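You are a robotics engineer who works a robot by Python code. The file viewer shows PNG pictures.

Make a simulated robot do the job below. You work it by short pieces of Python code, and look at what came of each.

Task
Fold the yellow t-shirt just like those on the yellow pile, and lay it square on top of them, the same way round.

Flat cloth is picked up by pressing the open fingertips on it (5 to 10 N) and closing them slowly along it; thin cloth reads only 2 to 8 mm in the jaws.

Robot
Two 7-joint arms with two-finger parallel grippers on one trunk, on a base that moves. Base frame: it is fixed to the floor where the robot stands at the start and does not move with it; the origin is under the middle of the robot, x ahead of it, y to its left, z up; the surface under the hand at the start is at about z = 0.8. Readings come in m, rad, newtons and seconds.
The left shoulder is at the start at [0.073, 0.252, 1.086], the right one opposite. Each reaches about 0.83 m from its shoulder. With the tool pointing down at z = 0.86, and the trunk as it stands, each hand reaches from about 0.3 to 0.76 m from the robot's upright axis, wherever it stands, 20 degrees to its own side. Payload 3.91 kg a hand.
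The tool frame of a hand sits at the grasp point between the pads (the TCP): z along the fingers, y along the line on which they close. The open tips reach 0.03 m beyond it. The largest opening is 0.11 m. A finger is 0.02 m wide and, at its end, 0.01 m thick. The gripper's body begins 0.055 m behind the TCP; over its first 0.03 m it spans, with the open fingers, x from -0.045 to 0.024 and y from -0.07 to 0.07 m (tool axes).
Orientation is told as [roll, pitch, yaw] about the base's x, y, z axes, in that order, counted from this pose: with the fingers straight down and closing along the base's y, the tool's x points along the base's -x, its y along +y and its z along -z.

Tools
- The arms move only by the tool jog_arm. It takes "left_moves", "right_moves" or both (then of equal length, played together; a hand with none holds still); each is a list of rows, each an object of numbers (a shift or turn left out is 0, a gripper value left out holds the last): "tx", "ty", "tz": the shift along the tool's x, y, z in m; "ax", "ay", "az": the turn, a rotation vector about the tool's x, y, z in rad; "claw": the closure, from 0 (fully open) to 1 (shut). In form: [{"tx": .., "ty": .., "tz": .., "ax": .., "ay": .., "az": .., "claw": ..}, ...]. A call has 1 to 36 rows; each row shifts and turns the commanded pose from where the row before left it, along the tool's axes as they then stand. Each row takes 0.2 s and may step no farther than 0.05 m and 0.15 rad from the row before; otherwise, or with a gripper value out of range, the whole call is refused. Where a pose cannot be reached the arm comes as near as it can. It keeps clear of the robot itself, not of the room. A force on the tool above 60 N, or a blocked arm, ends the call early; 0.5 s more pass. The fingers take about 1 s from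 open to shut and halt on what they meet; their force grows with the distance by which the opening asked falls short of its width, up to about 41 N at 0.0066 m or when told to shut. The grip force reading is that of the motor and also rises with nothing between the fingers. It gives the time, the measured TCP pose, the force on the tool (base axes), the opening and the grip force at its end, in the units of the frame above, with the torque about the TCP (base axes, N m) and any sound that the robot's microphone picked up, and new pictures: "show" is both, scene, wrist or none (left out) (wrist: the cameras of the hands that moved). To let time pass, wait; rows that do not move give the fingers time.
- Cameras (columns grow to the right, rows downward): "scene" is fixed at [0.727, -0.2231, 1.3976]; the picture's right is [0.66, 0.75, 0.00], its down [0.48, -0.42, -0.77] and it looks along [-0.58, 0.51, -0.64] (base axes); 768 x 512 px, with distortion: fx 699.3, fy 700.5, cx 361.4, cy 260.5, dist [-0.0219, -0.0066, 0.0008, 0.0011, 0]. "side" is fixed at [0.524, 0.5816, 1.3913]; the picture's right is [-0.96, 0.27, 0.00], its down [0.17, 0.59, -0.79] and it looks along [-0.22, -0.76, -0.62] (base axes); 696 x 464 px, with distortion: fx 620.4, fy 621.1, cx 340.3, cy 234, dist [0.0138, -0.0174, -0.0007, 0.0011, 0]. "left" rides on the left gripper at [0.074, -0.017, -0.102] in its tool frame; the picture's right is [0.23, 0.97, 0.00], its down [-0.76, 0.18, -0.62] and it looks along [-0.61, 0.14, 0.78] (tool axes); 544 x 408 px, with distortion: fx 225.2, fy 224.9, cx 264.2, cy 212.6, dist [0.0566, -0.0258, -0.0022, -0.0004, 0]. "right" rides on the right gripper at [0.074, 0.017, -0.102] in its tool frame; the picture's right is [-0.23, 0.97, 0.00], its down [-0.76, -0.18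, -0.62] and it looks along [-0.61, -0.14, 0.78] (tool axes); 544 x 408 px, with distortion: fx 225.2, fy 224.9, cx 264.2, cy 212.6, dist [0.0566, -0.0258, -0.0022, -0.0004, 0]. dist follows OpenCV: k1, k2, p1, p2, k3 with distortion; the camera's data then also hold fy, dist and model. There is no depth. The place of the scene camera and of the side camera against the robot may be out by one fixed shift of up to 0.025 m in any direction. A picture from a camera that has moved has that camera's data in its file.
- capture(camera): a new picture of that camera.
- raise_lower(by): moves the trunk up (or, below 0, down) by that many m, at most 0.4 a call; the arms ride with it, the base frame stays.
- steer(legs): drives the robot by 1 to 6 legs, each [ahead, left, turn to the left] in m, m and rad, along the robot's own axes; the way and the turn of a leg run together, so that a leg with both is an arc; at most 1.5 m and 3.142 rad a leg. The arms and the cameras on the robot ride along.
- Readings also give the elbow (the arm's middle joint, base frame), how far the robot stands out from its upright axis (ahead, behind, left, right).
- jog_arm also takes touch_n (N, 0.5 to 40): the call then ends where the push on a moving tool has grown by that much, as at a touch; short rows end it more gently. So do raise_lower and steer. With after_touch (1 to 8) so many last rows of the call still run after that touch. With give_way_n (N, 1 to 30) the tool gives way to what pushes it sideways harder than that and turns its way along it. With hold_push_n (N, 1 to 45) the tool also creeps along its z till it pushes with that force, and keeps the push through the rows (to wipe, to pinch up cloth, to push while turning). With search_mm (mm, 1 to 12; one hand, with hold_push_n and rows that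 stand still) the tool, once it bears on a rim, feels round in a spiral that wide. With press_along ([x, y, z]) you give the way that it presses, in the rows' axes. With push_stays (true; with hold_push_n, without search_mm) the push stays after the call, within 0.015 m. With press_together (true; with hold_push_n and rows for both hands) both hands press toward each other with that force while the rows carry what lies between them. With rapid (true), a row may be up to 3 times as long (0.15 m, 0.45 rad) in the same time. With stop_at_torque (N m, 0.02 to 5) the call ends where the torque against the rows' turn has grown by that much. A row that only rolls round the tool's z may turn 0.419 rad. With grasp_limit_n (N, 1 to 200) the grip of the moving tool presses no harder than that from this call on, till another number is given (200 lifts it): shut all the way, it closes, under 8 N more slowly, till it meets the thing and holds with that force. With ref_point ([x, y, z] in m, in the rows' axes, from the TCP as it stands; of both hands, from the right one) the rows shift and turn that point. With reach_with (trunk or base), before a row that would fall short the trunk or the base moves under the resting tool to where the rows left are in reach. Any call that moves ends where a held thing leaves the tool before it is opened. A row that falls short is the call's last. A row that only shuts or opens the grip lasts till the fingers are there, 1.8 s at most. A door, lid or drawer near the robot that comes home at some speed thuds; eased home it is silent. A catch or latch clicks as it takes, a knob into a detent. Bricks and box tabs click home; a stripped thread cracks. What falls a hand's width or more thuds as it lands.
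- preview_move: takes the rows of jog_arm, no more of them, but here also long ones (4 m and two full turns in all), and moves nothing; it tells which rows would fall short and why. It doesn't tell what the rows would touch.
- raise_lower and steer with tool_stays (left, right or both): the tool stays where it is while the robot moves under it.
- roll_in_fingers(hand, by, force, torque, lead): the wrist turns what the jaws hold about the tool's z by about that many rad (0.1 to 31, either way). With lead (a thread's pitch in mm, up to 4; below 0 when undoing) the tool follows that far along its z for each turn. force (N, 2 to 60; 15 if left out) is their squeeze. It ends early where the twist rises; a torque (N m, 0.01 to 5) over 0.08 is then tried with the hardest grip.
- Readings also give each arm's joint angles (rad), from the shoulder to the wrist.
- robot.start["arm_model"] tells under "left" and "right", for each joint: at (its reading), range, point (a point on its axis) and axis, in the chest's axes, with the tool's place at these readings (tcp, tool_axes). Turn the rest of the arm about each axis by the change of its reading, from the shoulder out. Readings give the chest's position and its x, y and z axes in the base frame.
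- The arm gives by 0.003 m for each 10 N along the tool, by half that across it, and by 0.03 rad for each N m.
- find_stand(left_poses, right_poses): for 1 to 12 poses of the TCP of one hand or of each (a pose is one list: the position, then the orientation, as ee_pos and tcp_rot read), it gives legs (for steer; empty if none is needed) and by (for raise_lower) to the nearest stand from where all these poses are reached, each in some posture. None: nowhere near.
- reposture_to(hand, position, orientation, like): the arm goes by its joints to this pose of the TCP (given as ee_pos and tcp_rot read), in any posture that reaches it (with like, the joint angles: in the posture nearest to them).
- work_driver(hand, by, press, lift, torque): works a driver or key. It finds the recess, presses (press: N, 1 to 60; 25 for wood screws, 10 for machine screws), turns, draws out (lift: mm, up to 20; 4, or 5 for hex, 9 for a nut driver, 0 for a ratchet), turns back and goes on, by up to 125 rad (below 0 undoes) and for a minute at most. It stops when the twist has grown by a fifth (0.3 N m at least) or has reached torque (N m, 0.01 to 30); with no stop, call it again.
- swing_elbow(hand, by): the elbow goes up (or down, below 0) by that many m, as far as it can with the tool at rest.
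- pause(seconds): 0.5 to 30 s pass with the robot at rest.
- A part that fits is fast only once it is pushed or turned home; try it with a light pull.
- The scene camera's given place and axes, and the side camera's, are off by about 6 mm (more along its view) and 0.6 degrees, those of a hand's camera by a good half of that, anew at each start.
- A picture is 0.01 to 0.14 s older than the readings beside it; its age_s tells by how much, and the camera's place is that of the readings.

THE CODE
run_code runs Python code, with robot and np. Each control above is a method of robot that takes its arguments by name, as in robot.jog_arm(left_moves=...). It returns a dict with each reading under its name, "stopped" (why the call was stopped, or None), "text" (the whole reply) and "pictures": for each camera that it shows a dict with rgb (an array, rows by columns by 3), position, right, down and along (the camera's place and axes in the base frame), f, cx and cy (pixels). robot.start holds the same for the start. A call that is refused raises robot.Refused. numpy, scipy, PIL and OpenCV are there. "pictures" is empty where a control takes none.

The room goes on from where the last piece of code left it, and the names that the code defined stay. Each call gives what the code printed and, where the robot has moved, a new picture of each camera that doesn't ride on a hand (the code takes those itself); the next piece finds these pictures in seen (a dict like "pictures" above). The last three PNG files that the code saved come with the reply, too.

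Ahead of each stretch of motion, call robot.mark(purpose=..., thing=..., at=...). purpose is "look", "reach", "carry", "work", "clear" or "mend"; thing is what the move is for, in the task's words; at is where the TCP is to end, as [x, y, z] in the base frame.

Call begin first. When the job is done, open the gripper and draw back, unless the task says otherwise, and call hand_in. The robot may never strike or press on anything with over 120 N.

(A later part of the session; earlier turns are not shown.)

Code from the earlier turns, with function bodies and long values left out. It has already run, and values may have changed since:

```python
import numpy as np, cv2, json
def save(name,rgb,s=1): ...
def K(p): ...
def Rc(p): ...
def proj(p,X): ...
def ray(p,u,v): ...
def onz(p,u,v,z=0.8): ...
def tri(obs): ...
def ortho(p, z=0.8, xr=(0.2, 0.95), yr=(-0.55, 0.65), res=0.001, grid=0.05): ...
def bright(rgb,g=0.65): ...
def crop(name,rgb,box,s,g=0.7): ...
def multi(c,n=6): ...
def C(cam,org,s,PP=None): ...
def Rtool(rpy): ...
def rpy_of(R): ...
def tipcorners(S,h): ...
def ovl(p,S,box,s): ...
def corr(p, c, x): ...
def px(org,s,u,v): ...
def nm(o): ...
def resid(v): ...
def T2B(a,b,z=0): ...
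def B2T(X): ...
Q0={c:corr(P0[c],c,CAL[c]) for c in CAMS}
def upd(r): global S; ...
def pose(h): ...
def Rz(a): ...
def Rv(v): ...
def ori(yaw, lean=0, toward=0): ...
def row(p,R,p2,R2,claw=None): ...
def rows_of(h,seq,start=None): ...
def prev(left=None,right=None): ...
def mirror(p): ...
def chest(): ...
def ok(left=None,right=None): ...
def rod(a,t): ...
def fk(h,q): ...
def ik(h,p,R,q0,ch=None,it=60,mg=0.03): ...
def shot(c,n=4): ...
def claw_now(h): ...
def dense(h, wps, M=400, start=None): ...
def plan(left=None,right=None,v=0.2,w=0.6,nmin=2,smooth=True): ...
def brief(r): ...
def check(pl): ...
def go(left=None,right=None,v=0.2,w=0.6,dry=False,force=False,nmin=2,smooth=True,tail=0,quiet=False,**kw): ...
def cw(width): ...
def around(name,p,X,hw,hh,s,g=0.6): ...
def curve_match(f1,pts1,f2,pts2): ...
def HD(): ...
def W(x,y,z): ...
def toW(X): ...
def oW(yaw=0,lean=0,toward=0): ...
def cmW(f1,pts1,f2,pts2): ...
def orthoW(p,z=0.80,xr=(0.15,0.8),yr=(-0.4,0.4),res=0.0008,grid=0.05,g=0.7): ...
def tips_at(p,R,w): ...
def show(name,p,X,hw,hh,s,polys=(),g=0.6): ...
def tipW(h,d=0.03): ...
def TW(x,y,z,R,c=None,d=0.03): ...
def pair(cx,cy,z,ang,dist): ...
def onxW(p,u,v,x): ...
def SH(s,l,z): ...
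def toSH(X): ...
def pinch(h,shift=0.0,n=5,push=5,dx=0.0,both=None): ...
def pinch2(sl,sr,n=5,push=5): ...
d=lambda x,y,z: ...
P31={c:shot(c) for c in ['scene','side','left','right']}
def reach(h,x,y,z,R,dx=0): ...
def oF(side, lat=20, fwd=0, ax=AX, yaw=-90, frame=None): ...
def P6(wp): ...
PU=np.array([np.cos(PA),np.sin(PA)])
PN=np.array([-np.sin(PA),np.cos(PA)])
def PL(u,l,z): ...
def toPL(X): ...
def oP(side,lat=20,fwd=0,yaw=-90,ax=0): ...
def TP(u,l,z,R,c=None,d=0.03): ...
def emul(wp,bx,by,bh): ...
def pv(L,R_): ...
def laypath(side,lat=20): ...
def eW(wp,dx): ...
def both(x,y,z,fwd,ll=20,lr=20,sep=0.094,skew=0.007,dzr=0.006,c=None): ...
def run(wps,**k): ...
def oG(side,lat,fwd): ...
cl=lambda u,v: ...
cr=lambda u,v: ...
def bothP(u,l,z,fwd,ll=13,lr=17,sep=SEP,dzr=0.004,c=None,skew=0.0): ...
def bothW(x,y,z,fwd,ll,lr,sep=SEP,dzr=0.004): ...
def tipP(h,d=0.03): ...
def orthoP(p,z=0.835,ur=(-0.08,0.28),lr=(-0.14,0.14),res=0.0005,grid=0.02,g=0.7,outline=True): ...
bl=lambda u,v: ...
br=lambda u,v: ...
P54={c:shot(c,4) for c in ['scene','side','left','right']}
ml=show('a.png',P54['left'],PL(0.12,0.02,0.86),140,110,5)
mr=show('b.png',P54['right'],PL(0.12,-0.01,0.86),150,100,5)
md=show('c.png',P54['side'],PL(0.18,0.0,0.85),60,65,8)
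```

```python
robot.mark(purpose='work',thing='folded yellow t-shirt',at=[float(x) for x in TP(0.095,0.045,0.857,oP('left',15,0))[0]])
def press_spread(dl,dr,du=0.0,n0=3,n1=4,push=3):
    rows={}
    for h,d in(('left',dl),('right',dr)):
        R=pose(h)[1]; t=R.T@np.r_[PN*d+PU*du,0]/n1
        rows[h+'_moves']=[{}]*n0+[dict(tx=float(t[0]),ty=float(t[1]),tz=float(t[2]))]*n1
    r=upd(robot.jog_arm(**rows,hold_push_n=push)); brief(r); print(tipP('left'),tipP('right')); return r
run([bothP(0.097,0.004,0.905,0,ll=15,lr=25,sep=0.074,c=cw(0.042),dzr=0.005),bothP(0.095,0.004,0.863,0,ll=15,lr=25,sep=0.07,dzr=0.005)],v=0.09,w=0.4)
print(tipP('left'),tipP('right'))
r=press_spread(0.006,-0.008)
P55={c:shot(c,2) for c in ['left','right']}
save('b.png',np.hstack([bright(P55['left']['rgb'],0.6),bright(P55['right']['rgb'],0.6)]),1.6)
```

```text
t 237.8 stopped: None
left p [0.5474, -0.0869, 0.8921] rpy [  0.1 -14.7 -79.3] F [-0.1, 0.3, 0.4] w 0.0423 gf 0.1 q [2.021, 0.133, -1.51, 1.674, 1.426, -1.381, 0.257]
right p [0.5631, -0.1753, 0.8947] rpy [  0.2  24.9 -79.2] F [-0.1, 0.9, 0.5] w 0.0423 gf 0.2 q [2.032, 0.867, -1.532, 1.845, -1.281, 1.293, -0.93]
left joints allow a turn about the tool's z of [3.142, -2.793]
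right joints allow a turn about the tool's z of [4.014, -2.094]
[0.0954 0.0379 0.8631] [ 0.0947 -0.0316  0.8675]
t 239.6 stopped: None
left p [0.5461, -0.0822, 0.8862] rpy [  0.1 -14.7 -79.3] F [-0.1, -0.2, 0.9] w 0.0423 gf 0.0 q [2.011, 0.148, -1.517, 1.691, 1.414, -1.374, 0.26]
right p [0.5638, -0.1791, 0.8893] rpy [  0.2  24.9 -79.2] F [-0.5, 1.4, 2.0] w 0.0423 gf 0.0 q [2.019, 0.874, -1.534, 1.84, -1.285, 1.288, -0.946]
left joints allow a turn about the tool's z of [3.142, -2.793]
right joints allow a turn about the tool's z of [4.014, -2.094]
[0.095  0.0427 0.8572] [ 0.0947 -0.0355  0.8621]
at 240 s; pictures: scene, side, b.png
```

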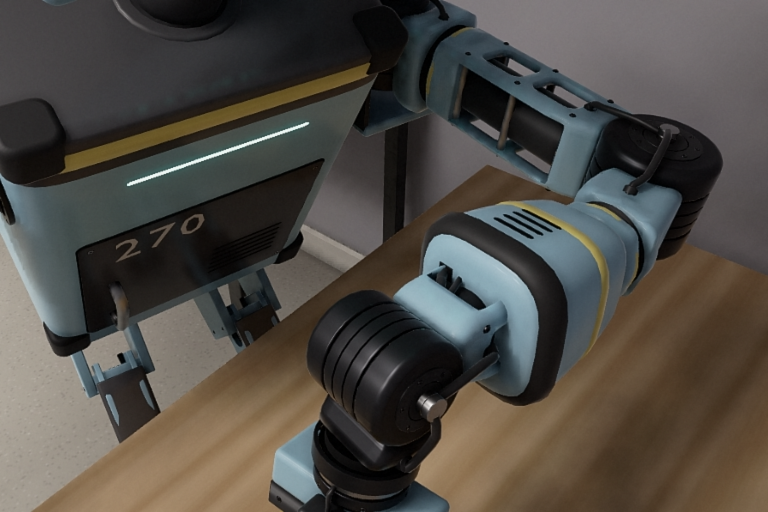

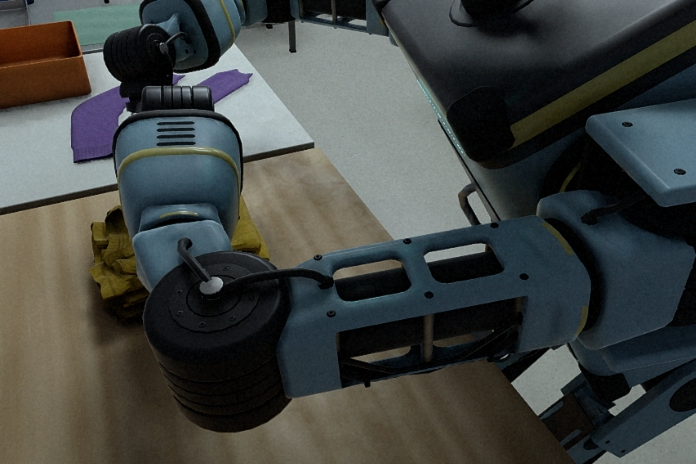

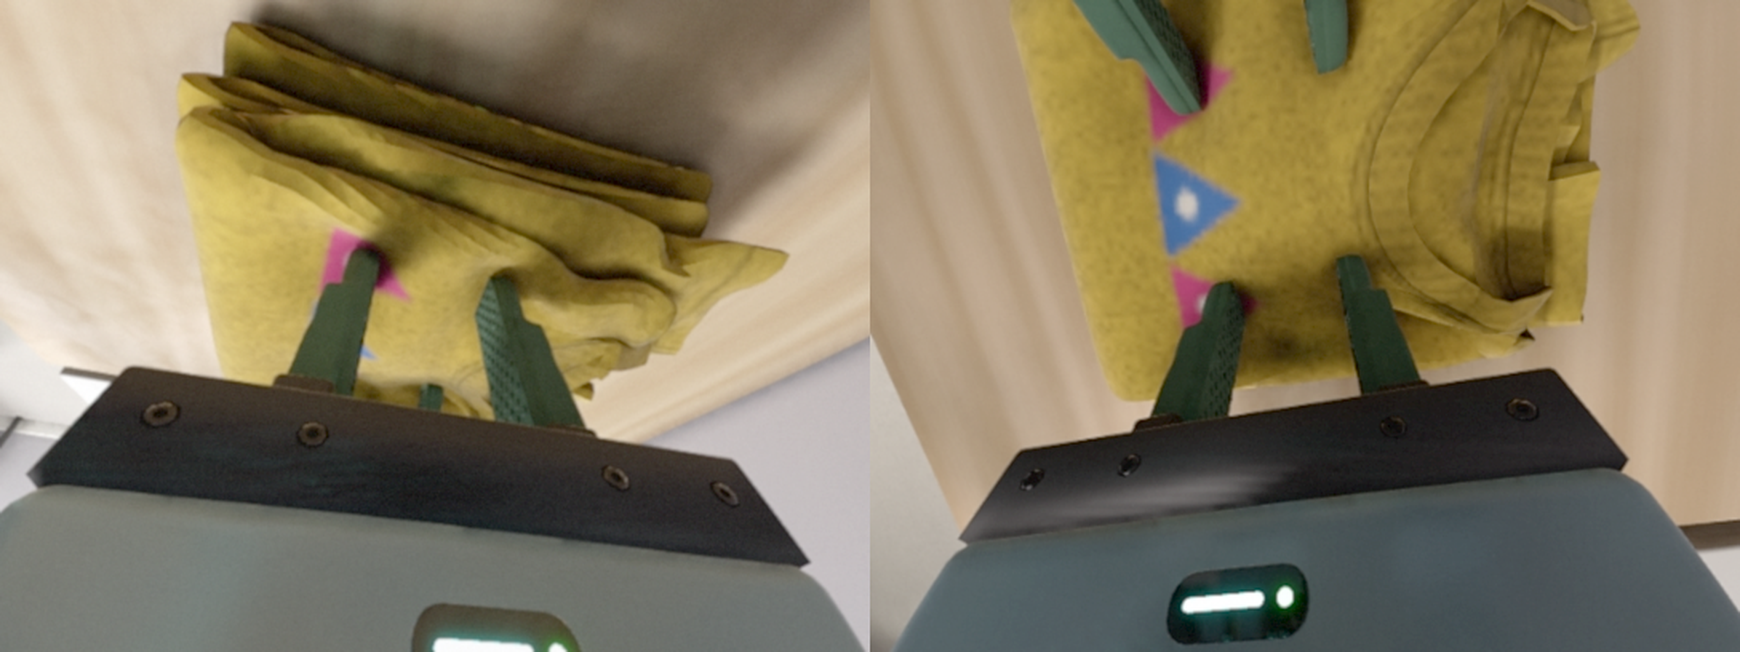

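```python
robot.mark(purpose='work',thing='shoulders of the folded yellow t-shirt',at=[float(x) for x in TP(0.178,0.066,0.856,oP('left',10,0))[0]])
run([bothP(0.105,0.004,0.887,0,ll=14,lr=22,sep=0.082,c=cw(0.035),dzr=0.005),bothP(0.155,-0.001,0.897,0,ll=11,lr=17,sep=0.098,c=cw(0.014),dzr=0.005),bothP(0.172,-0.003,0.86,0,ll=10,lr=15,sep=0.108,c=cw(0.012),dzr=0.004)],v=0.08,w=0.4)
print(tipP('left'),tipP('right'))
r=press_spread(0.017,-0.006,du=0.006,n0=1,n1=5,push=2)
P56={c:shot(c,2) for c in ['left','right']}
save('b.png',np.hstack([bright(P56['left']['rgb'],0.6),bright(P56['right']['rgb'],0.6)]),1.6)
```

```text
t 242.4 stopped: None
left p [0.6208, -0.0619, 0.8892] rpy [  0.  -10.3 -79.6] F [0.0, 0.4, 0.6] w 0.0124 gf 0.2 q [2.026, 0.131, -1.503, 1.417, 1.487, -1.435, -0.005]
right p [0.6427, -0.1818, 0.8912] rpy [ -0.2  15.3 -79.4] F [-0.3, 0.4, 0.2] w 0.0125 gf 0.0 q [2.077, 0.653, -1.571, 1.506, -1.363, 1.414, -1.021]
left joints allow a turn about the tool's z of [2.967, -2.967]
right joints allow a turn about the tool's z of [4.363, -1.92]
[0.172  0.0513 0.8597] [ 0.1716 -0.0573  0.8623]
t 244.1 stopped: None
left p [0.6236, -0.0446, 0.886] rpy [  0.  -10.4 -79.5] F [-0.2, 0.1, 0.4] w 0.0124 gf 0.1 q [2.018, 0.18, -1.501, 1.459, 1.482, -1.435, -0.014]
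right p [0.6491, -0.186, 0.8869] rpy [ -0.3  15.3 -79.4] F [-1.0, 0.8, 0.7] w 0.0125 gf 0.3 q [2.068, 0.644, -1.571, 1.471, -1.363, 1.414, -1.049]
left joints allow a turn about the tool's z of [2.967, -2.967]
right joints allow a turn about the tool's z of [4.363, -1.92]
[0.1779 0.0678 0.8565] [ 0.1771 -0.0626  0.858 ]
at 244 s; pictures: scene, side, b.png
```

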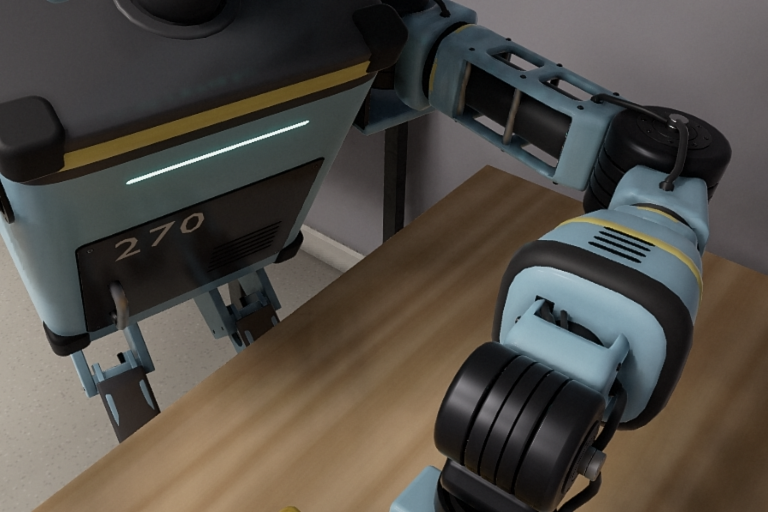

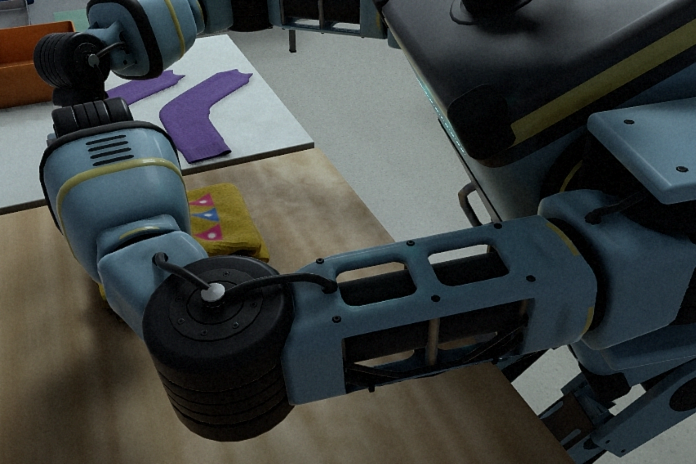

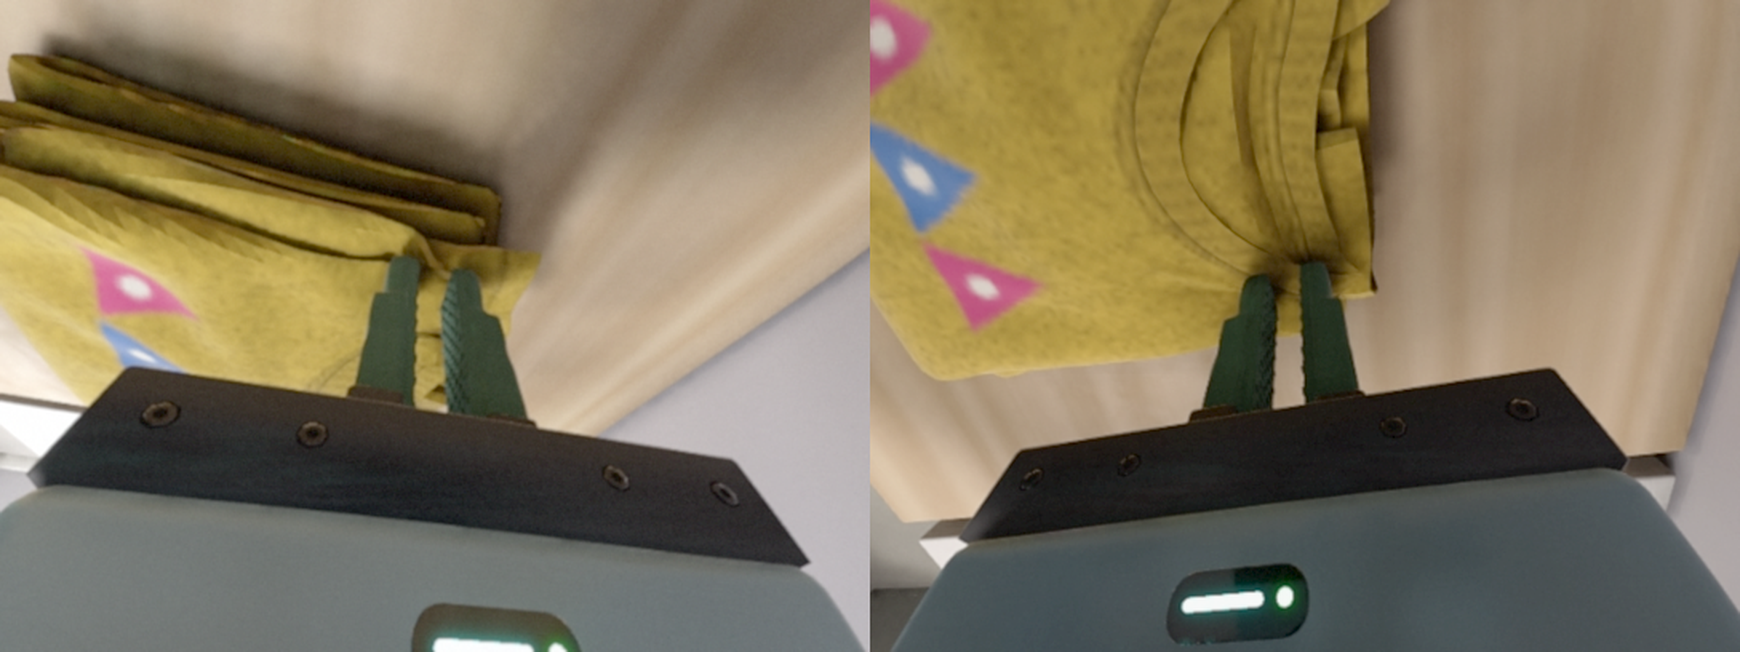

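```python
robot.mark(purpose='clear',thing='folded yellow t-shirt',at=[float(x) for x in TP(0.10,0.11,0.97,oP('left',10,0))[0]])
run([bothP(0.177,0.003,0.89,0,ll=10,lr=15,sep=0.132,c=cw(0.012)),bothP(0.15,0.005,0.94,0,ll=10,lr=12,sep=0.15,c=cw(0.05)),bothP(0.10,0.008,0.985,0,ll=10,lr=8,sep=0.18,c=cw(0.09))],v=0.13,w=0.4)
P57={c:shot(c,4) for c in ['scene','side','left','right']}
save('a.png',np.hstack([orthoP(P57['left'],0.862),orthoP(P57['right'],0.862),orthoP(P57['side'],0.862)]))
ml=show('b.png',P57['left'],PL(0.11,0.0,0.86),130,100,5)
mr=show('c.png',P57['right'],PL(0.11,0.0,0.86),140,100,5)
```

```text
t 246.4 stopped: None
left p [0.5418, -0.0292, 1.0141] rpy [  0.2  -9.7 -79.4] F [-0.2, 0.2, 0.1] w 0.0898 gf 0.1 q [2.217, 0.232, -1.353, 1.744, 1.676, -1.627, 0.25]
right p [0.5768, -0.215, 1.0182] rpy [  0.    7.8 -79.7] F [-0.5, 0.8, 0.1] w 0.0903 gf 0.1 q [2.33, 0.801, -1.517, 1.768, -1.269, 1.66, -0.846]
left joints allow a turn about the tool's z of [3.142, -2.793]
right joints allow a turn about the tool's z of [4.014, -2.094]
at 246 s; pictures: scene, side, a.png, b.png, c.png
```

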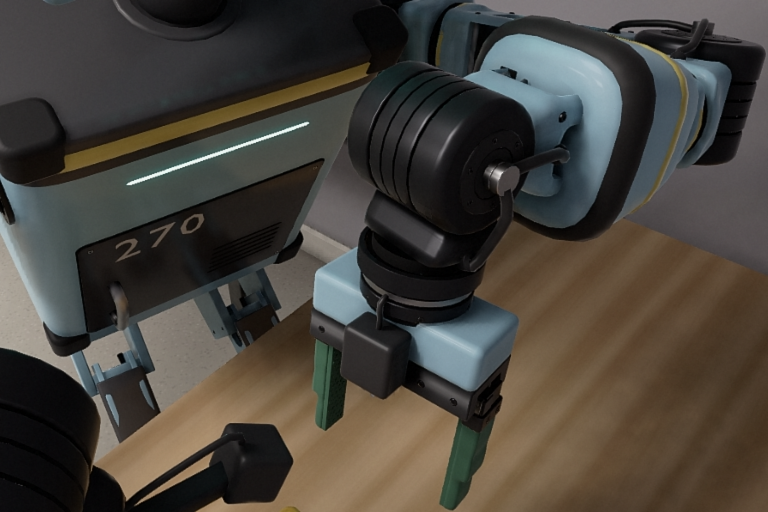

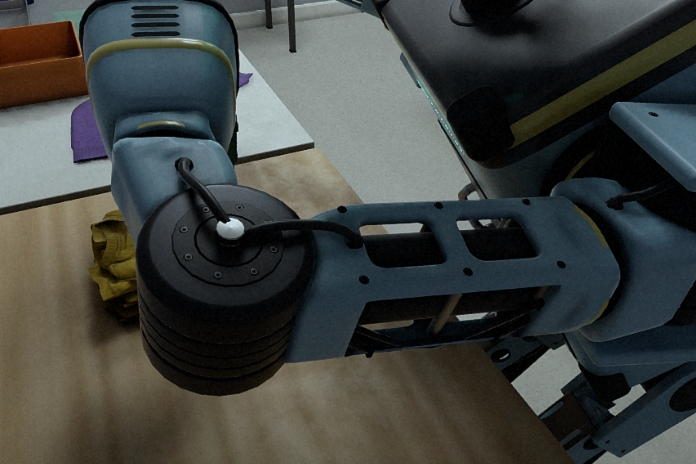

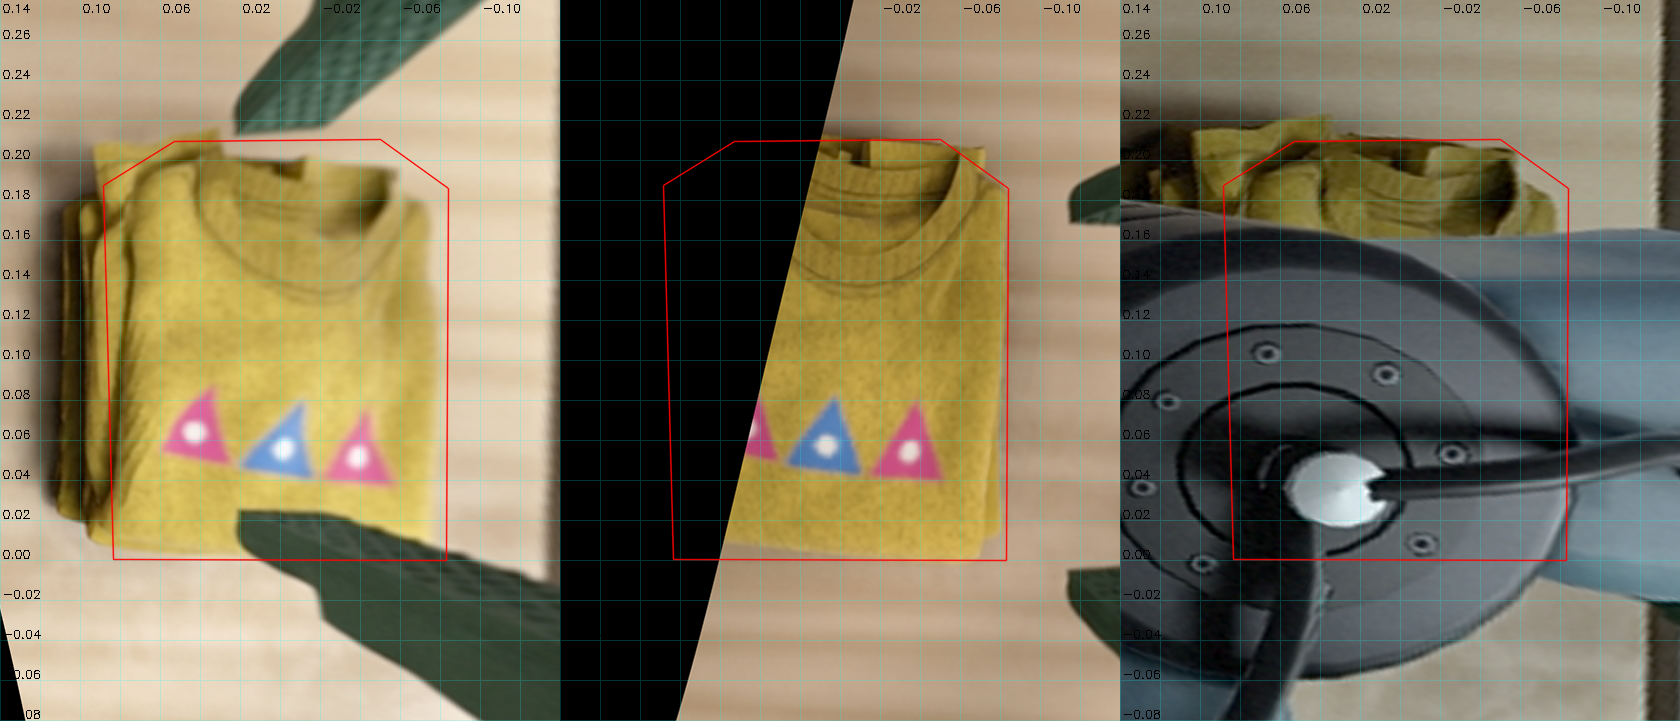

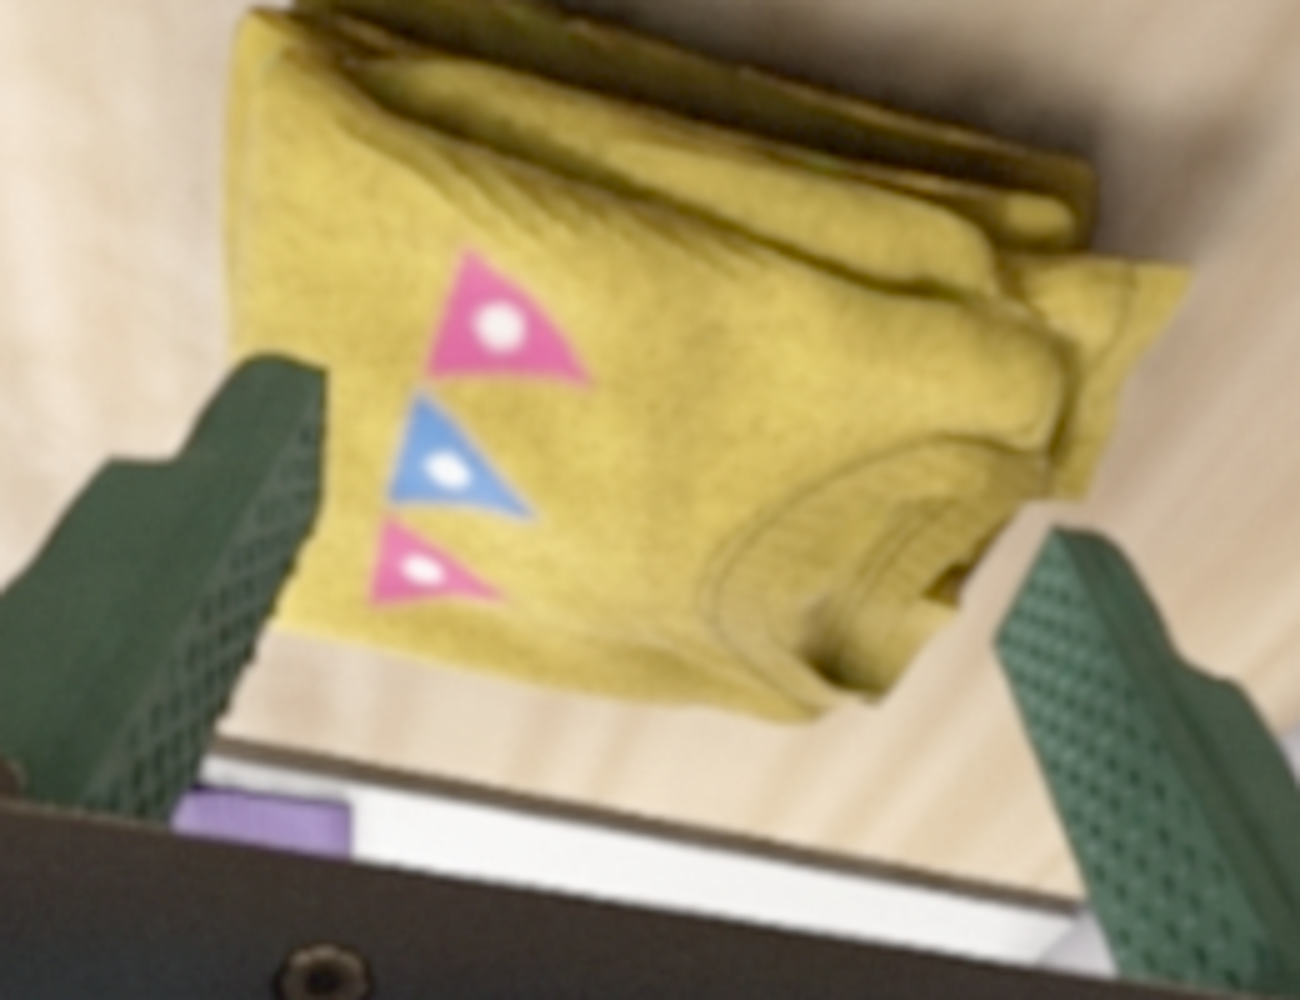

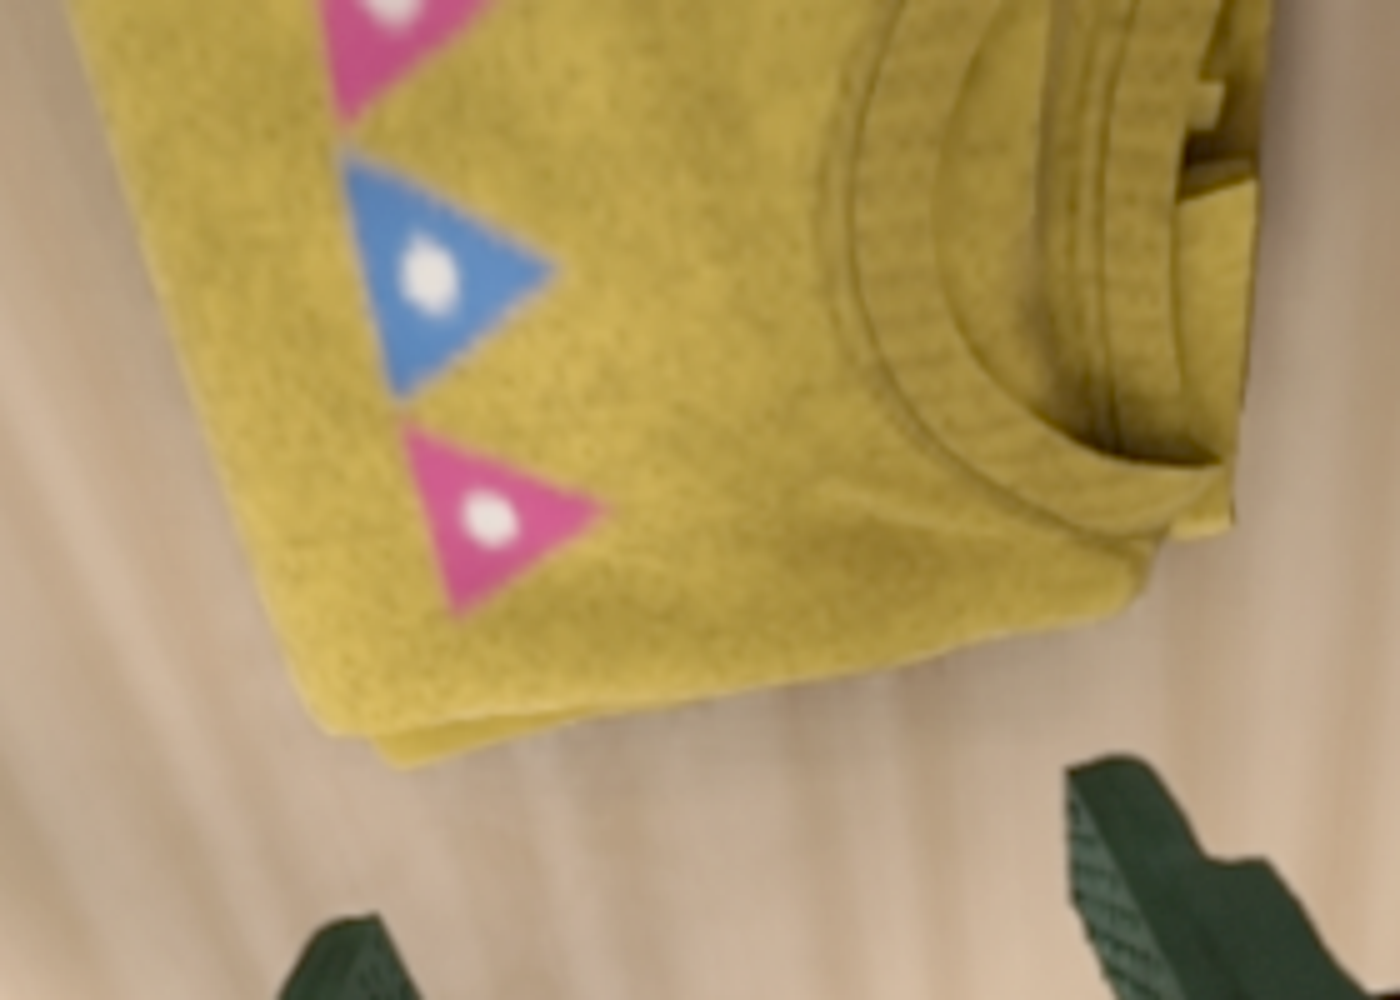

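```python
for n_,o in dict(blue=[ml(447,468),mr(430,275)],pinkR=[ml(423,570),mr(491,520)],bluetip=[ml(540,518),mr(562,268)],pinkRtip=[ml(508,597),mr(612,510)],pinkLcorner=[ml(425,380),mr(340,130)],collarR=[ml(865,700),mr(1222,465)],hemRin=[ml(958,605),mr(1255,182)],shR=[ml(800,722),mr(1130,600)]).items():
    X,r=tri(o); print(n_,np.round(toPL(X),4),r)
def cmP(f1,pts1,f2,pts2):
    pts2=np.array(pts2,float); t=np.linspace(0,len(pts2)-1,120); d2=np.c_[np.interp(t,range(len(pts2)),pts2[:,0]),np.interp(t,range(len(pts2)),pts2[:,1])]
    for a in pts1:
        best=min(((tri([f1(*a),f2(*b)]),b) for b in d2),key=lambda x:x[0][1].sum()); print(a,np.round(toPL(best[0][0]),4),best[0][1],best[1].round())
cmP(mr,[(880,360),(960,470),(1060,525)],ml,[(760,510),(722,570),(713,610),(730,650),(770,685),(820,708)])
save('a.png',np.hstack([bright(P57['left']['rgb'],0.7),bright(P57['right']['rgb'],0.7)]),1.6)
```

```text
blue [0.0578 0.0062 0.87  ] [0.0017 0.0017]
pinkR [ 0.0537 -0.0349  0.8651] [0.0017 0.0017]
bluetip [0.0828 0.001  0.8753] [0.0019 0.0019]
pinkRtip [ 0.0785 -0.0389  0.865 ] [0.0023 0.0023]
pinkLcorner [0.0502 0.0294 0.869 ] [0.0012 0.0012]
collarR [ 0.1988 -0.061   0.8585] [0.0062 0.0062]
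hemRin [ 0.2079 -0.0157  0.8567] [0.0039 0.0039]
shR [ 0.1831 -0.0839  0.8519] [0.0044 0.0044]
(880, 360) [ 0.1418 -0.0258  0.8343] [0. 0.] [742. 538.]
(960, 470) [ 0.1519 -0.0476  0.8675] [0. 0.] [755. 671.]
(1060, 525) [ 0.1719 -0.0633  0.8605] [0. 0.] [801. 699.]
at 246 s; pictures: a.png
```

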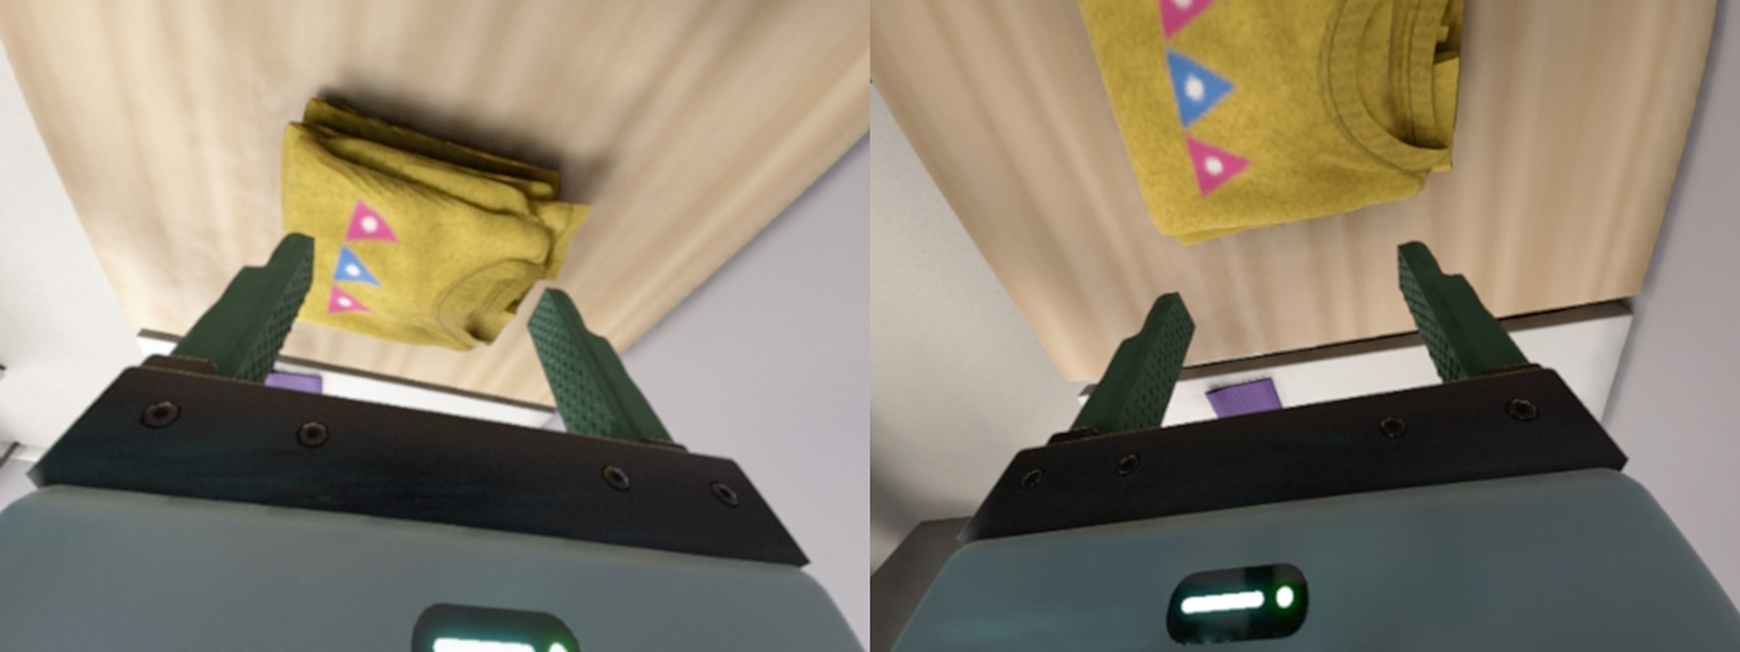

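```python
robot.mark(purpose='clear',thing='folded yellow t-shirt',at=[0.42,0.22,1.04])
go(left=[(np.array([0.42,0.22,1.04]),ori(-55),0.0)],right=[(np.array([0.43,-0.34,1.05]),ori(-60),0.0)],v=0.2,w=0.5)
P58={c:shot(c,5) for c in ['scene','side','left','right']}
a=crop(None,P58['side']['rgb'],(60,150,320,350),3.2,0.6); b=crop(None,P31['side']['rgb'],(60,150,320,350),3.2,0.6)
save('a.png',np.hstack([a,b]))
save('b.png',np.hstack([orthoP(P58['side'],0.865),orthoP(P58['side'],0.81),orthoP(P31['side'],0.81)]))
save('c.png',np.hstack([bright(P58['side']['rgb'],0.6),bright(Q0['side']['rgb'],0.6)]),1.25)
```

```text
t 248.7 stopped: None
left p [0.4207, 0.219, 1.0404] rpy [ -0.1   0.1 -55.2] F [-0.2, 0.1, 0.1] w 0.1098 gf 0.0 q [2.327, 0.934, -1.208, 2.445, 2.084, -1.799, 0.735]
right p [0.4297, -0.34, 1.0497] rpy [  0.    0.1 -60. ] F [-0.8, 0.5, 0.1] w 0.11 gf 0.0 q [2.416, 1.311, -1.386, 2.192, -1.206, 1.908, -1.243]
left joints allow a turn about the tool's z of [3.84, -2.443]
right joints allow a turn about the tool's z of [4.189, -1.745]
at 249 s; pictures: scene, side, a.png, b.png, c.png
```

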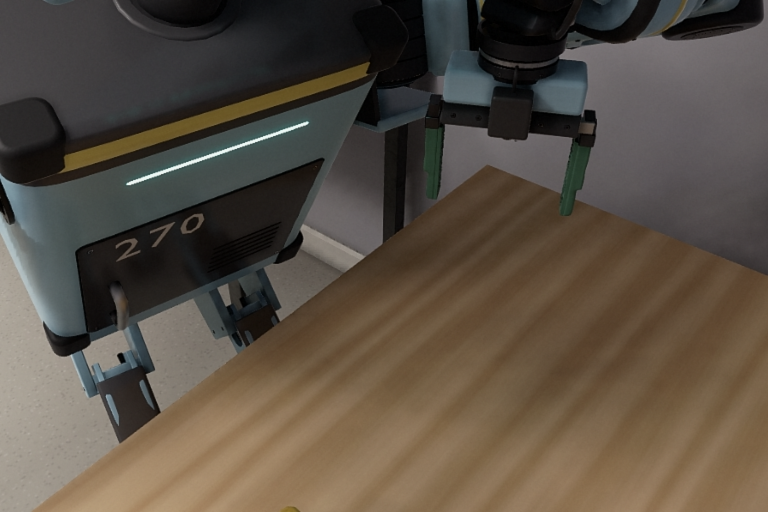

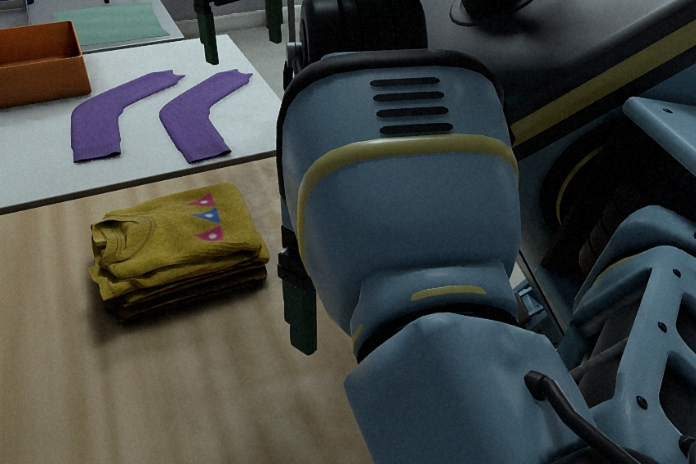

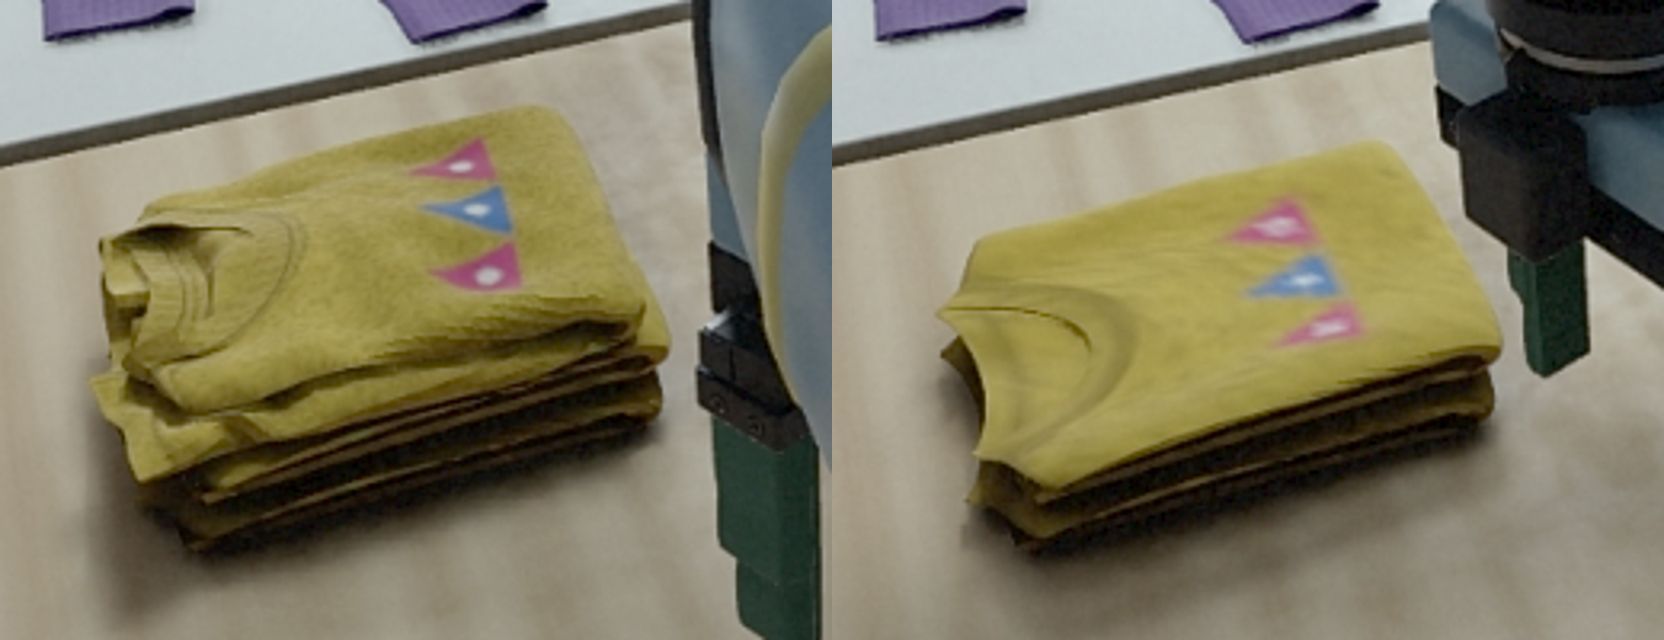

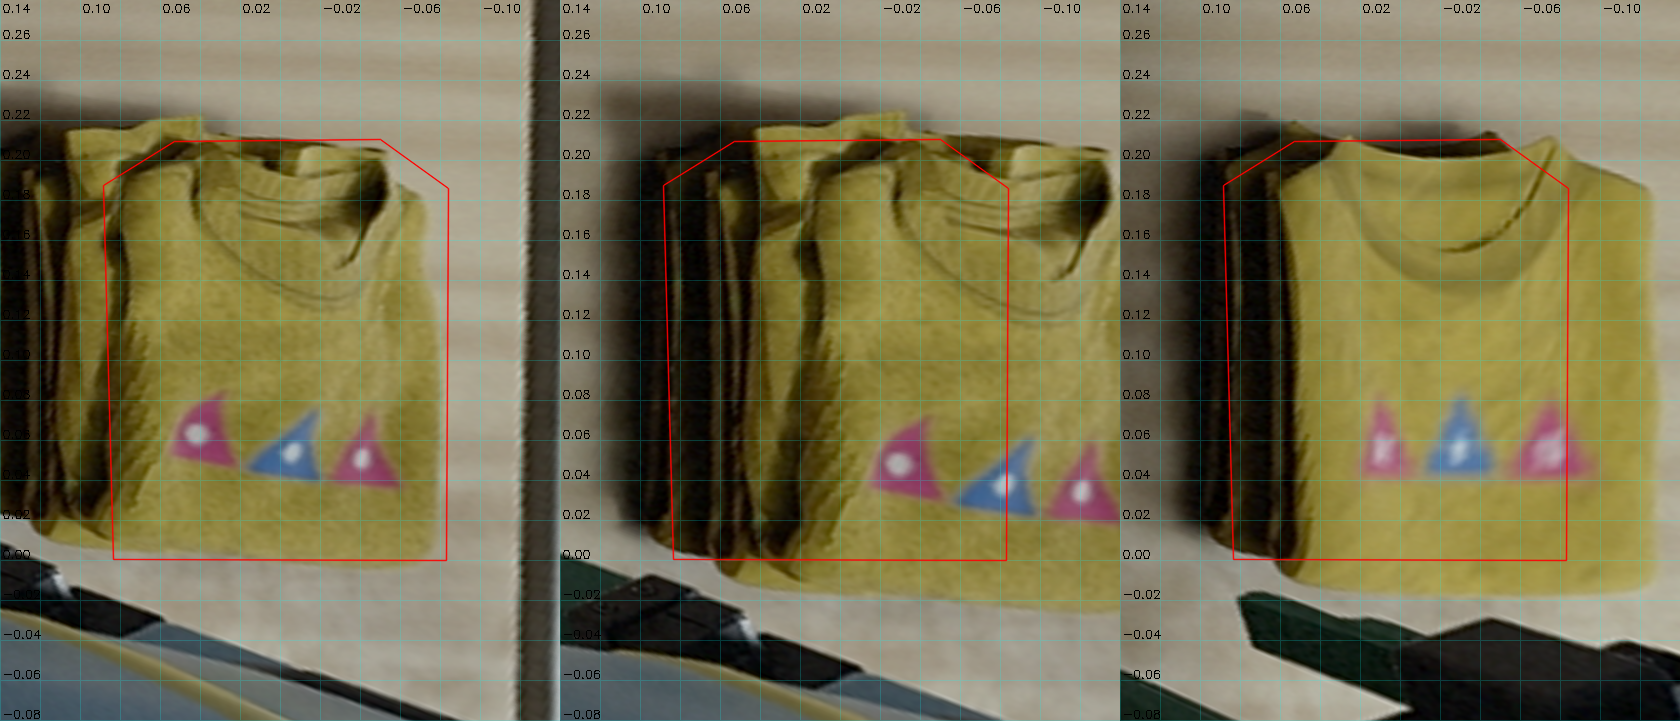

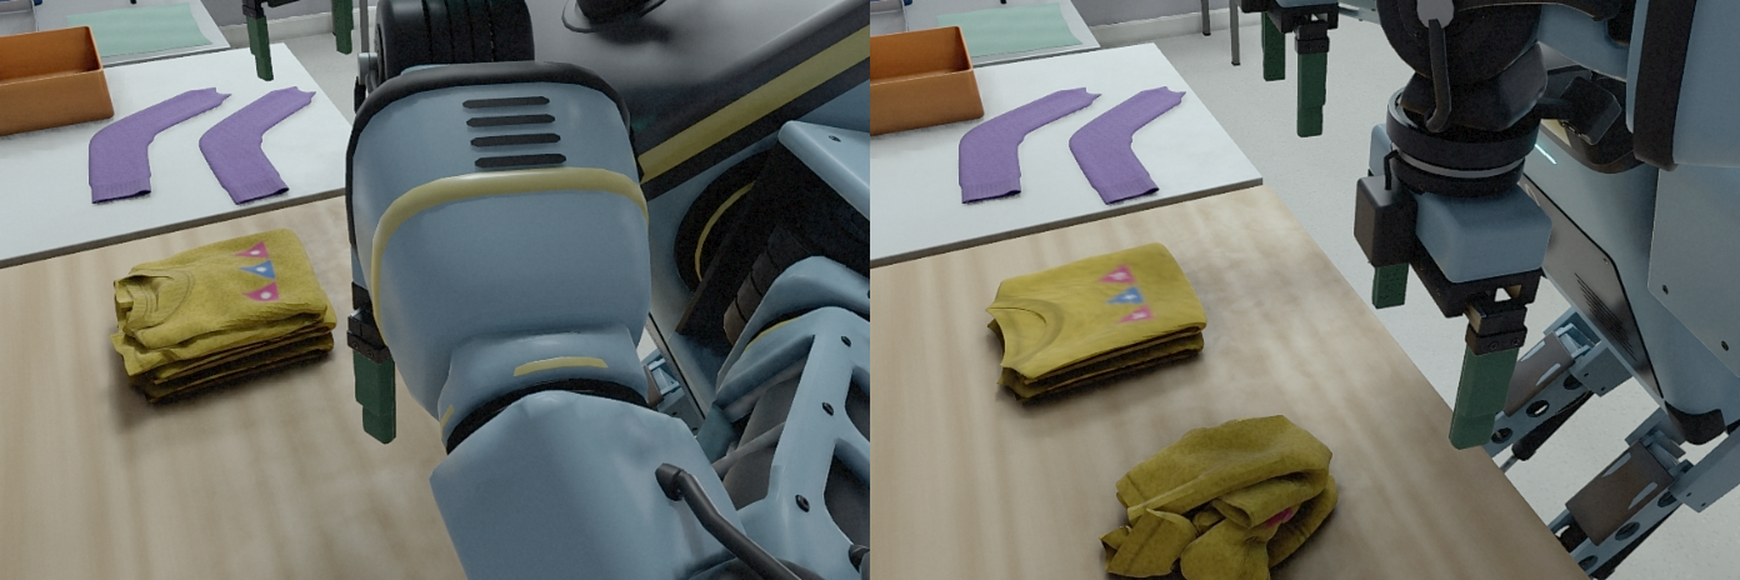

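Request:
hand_in()

```text
Handed in.
```

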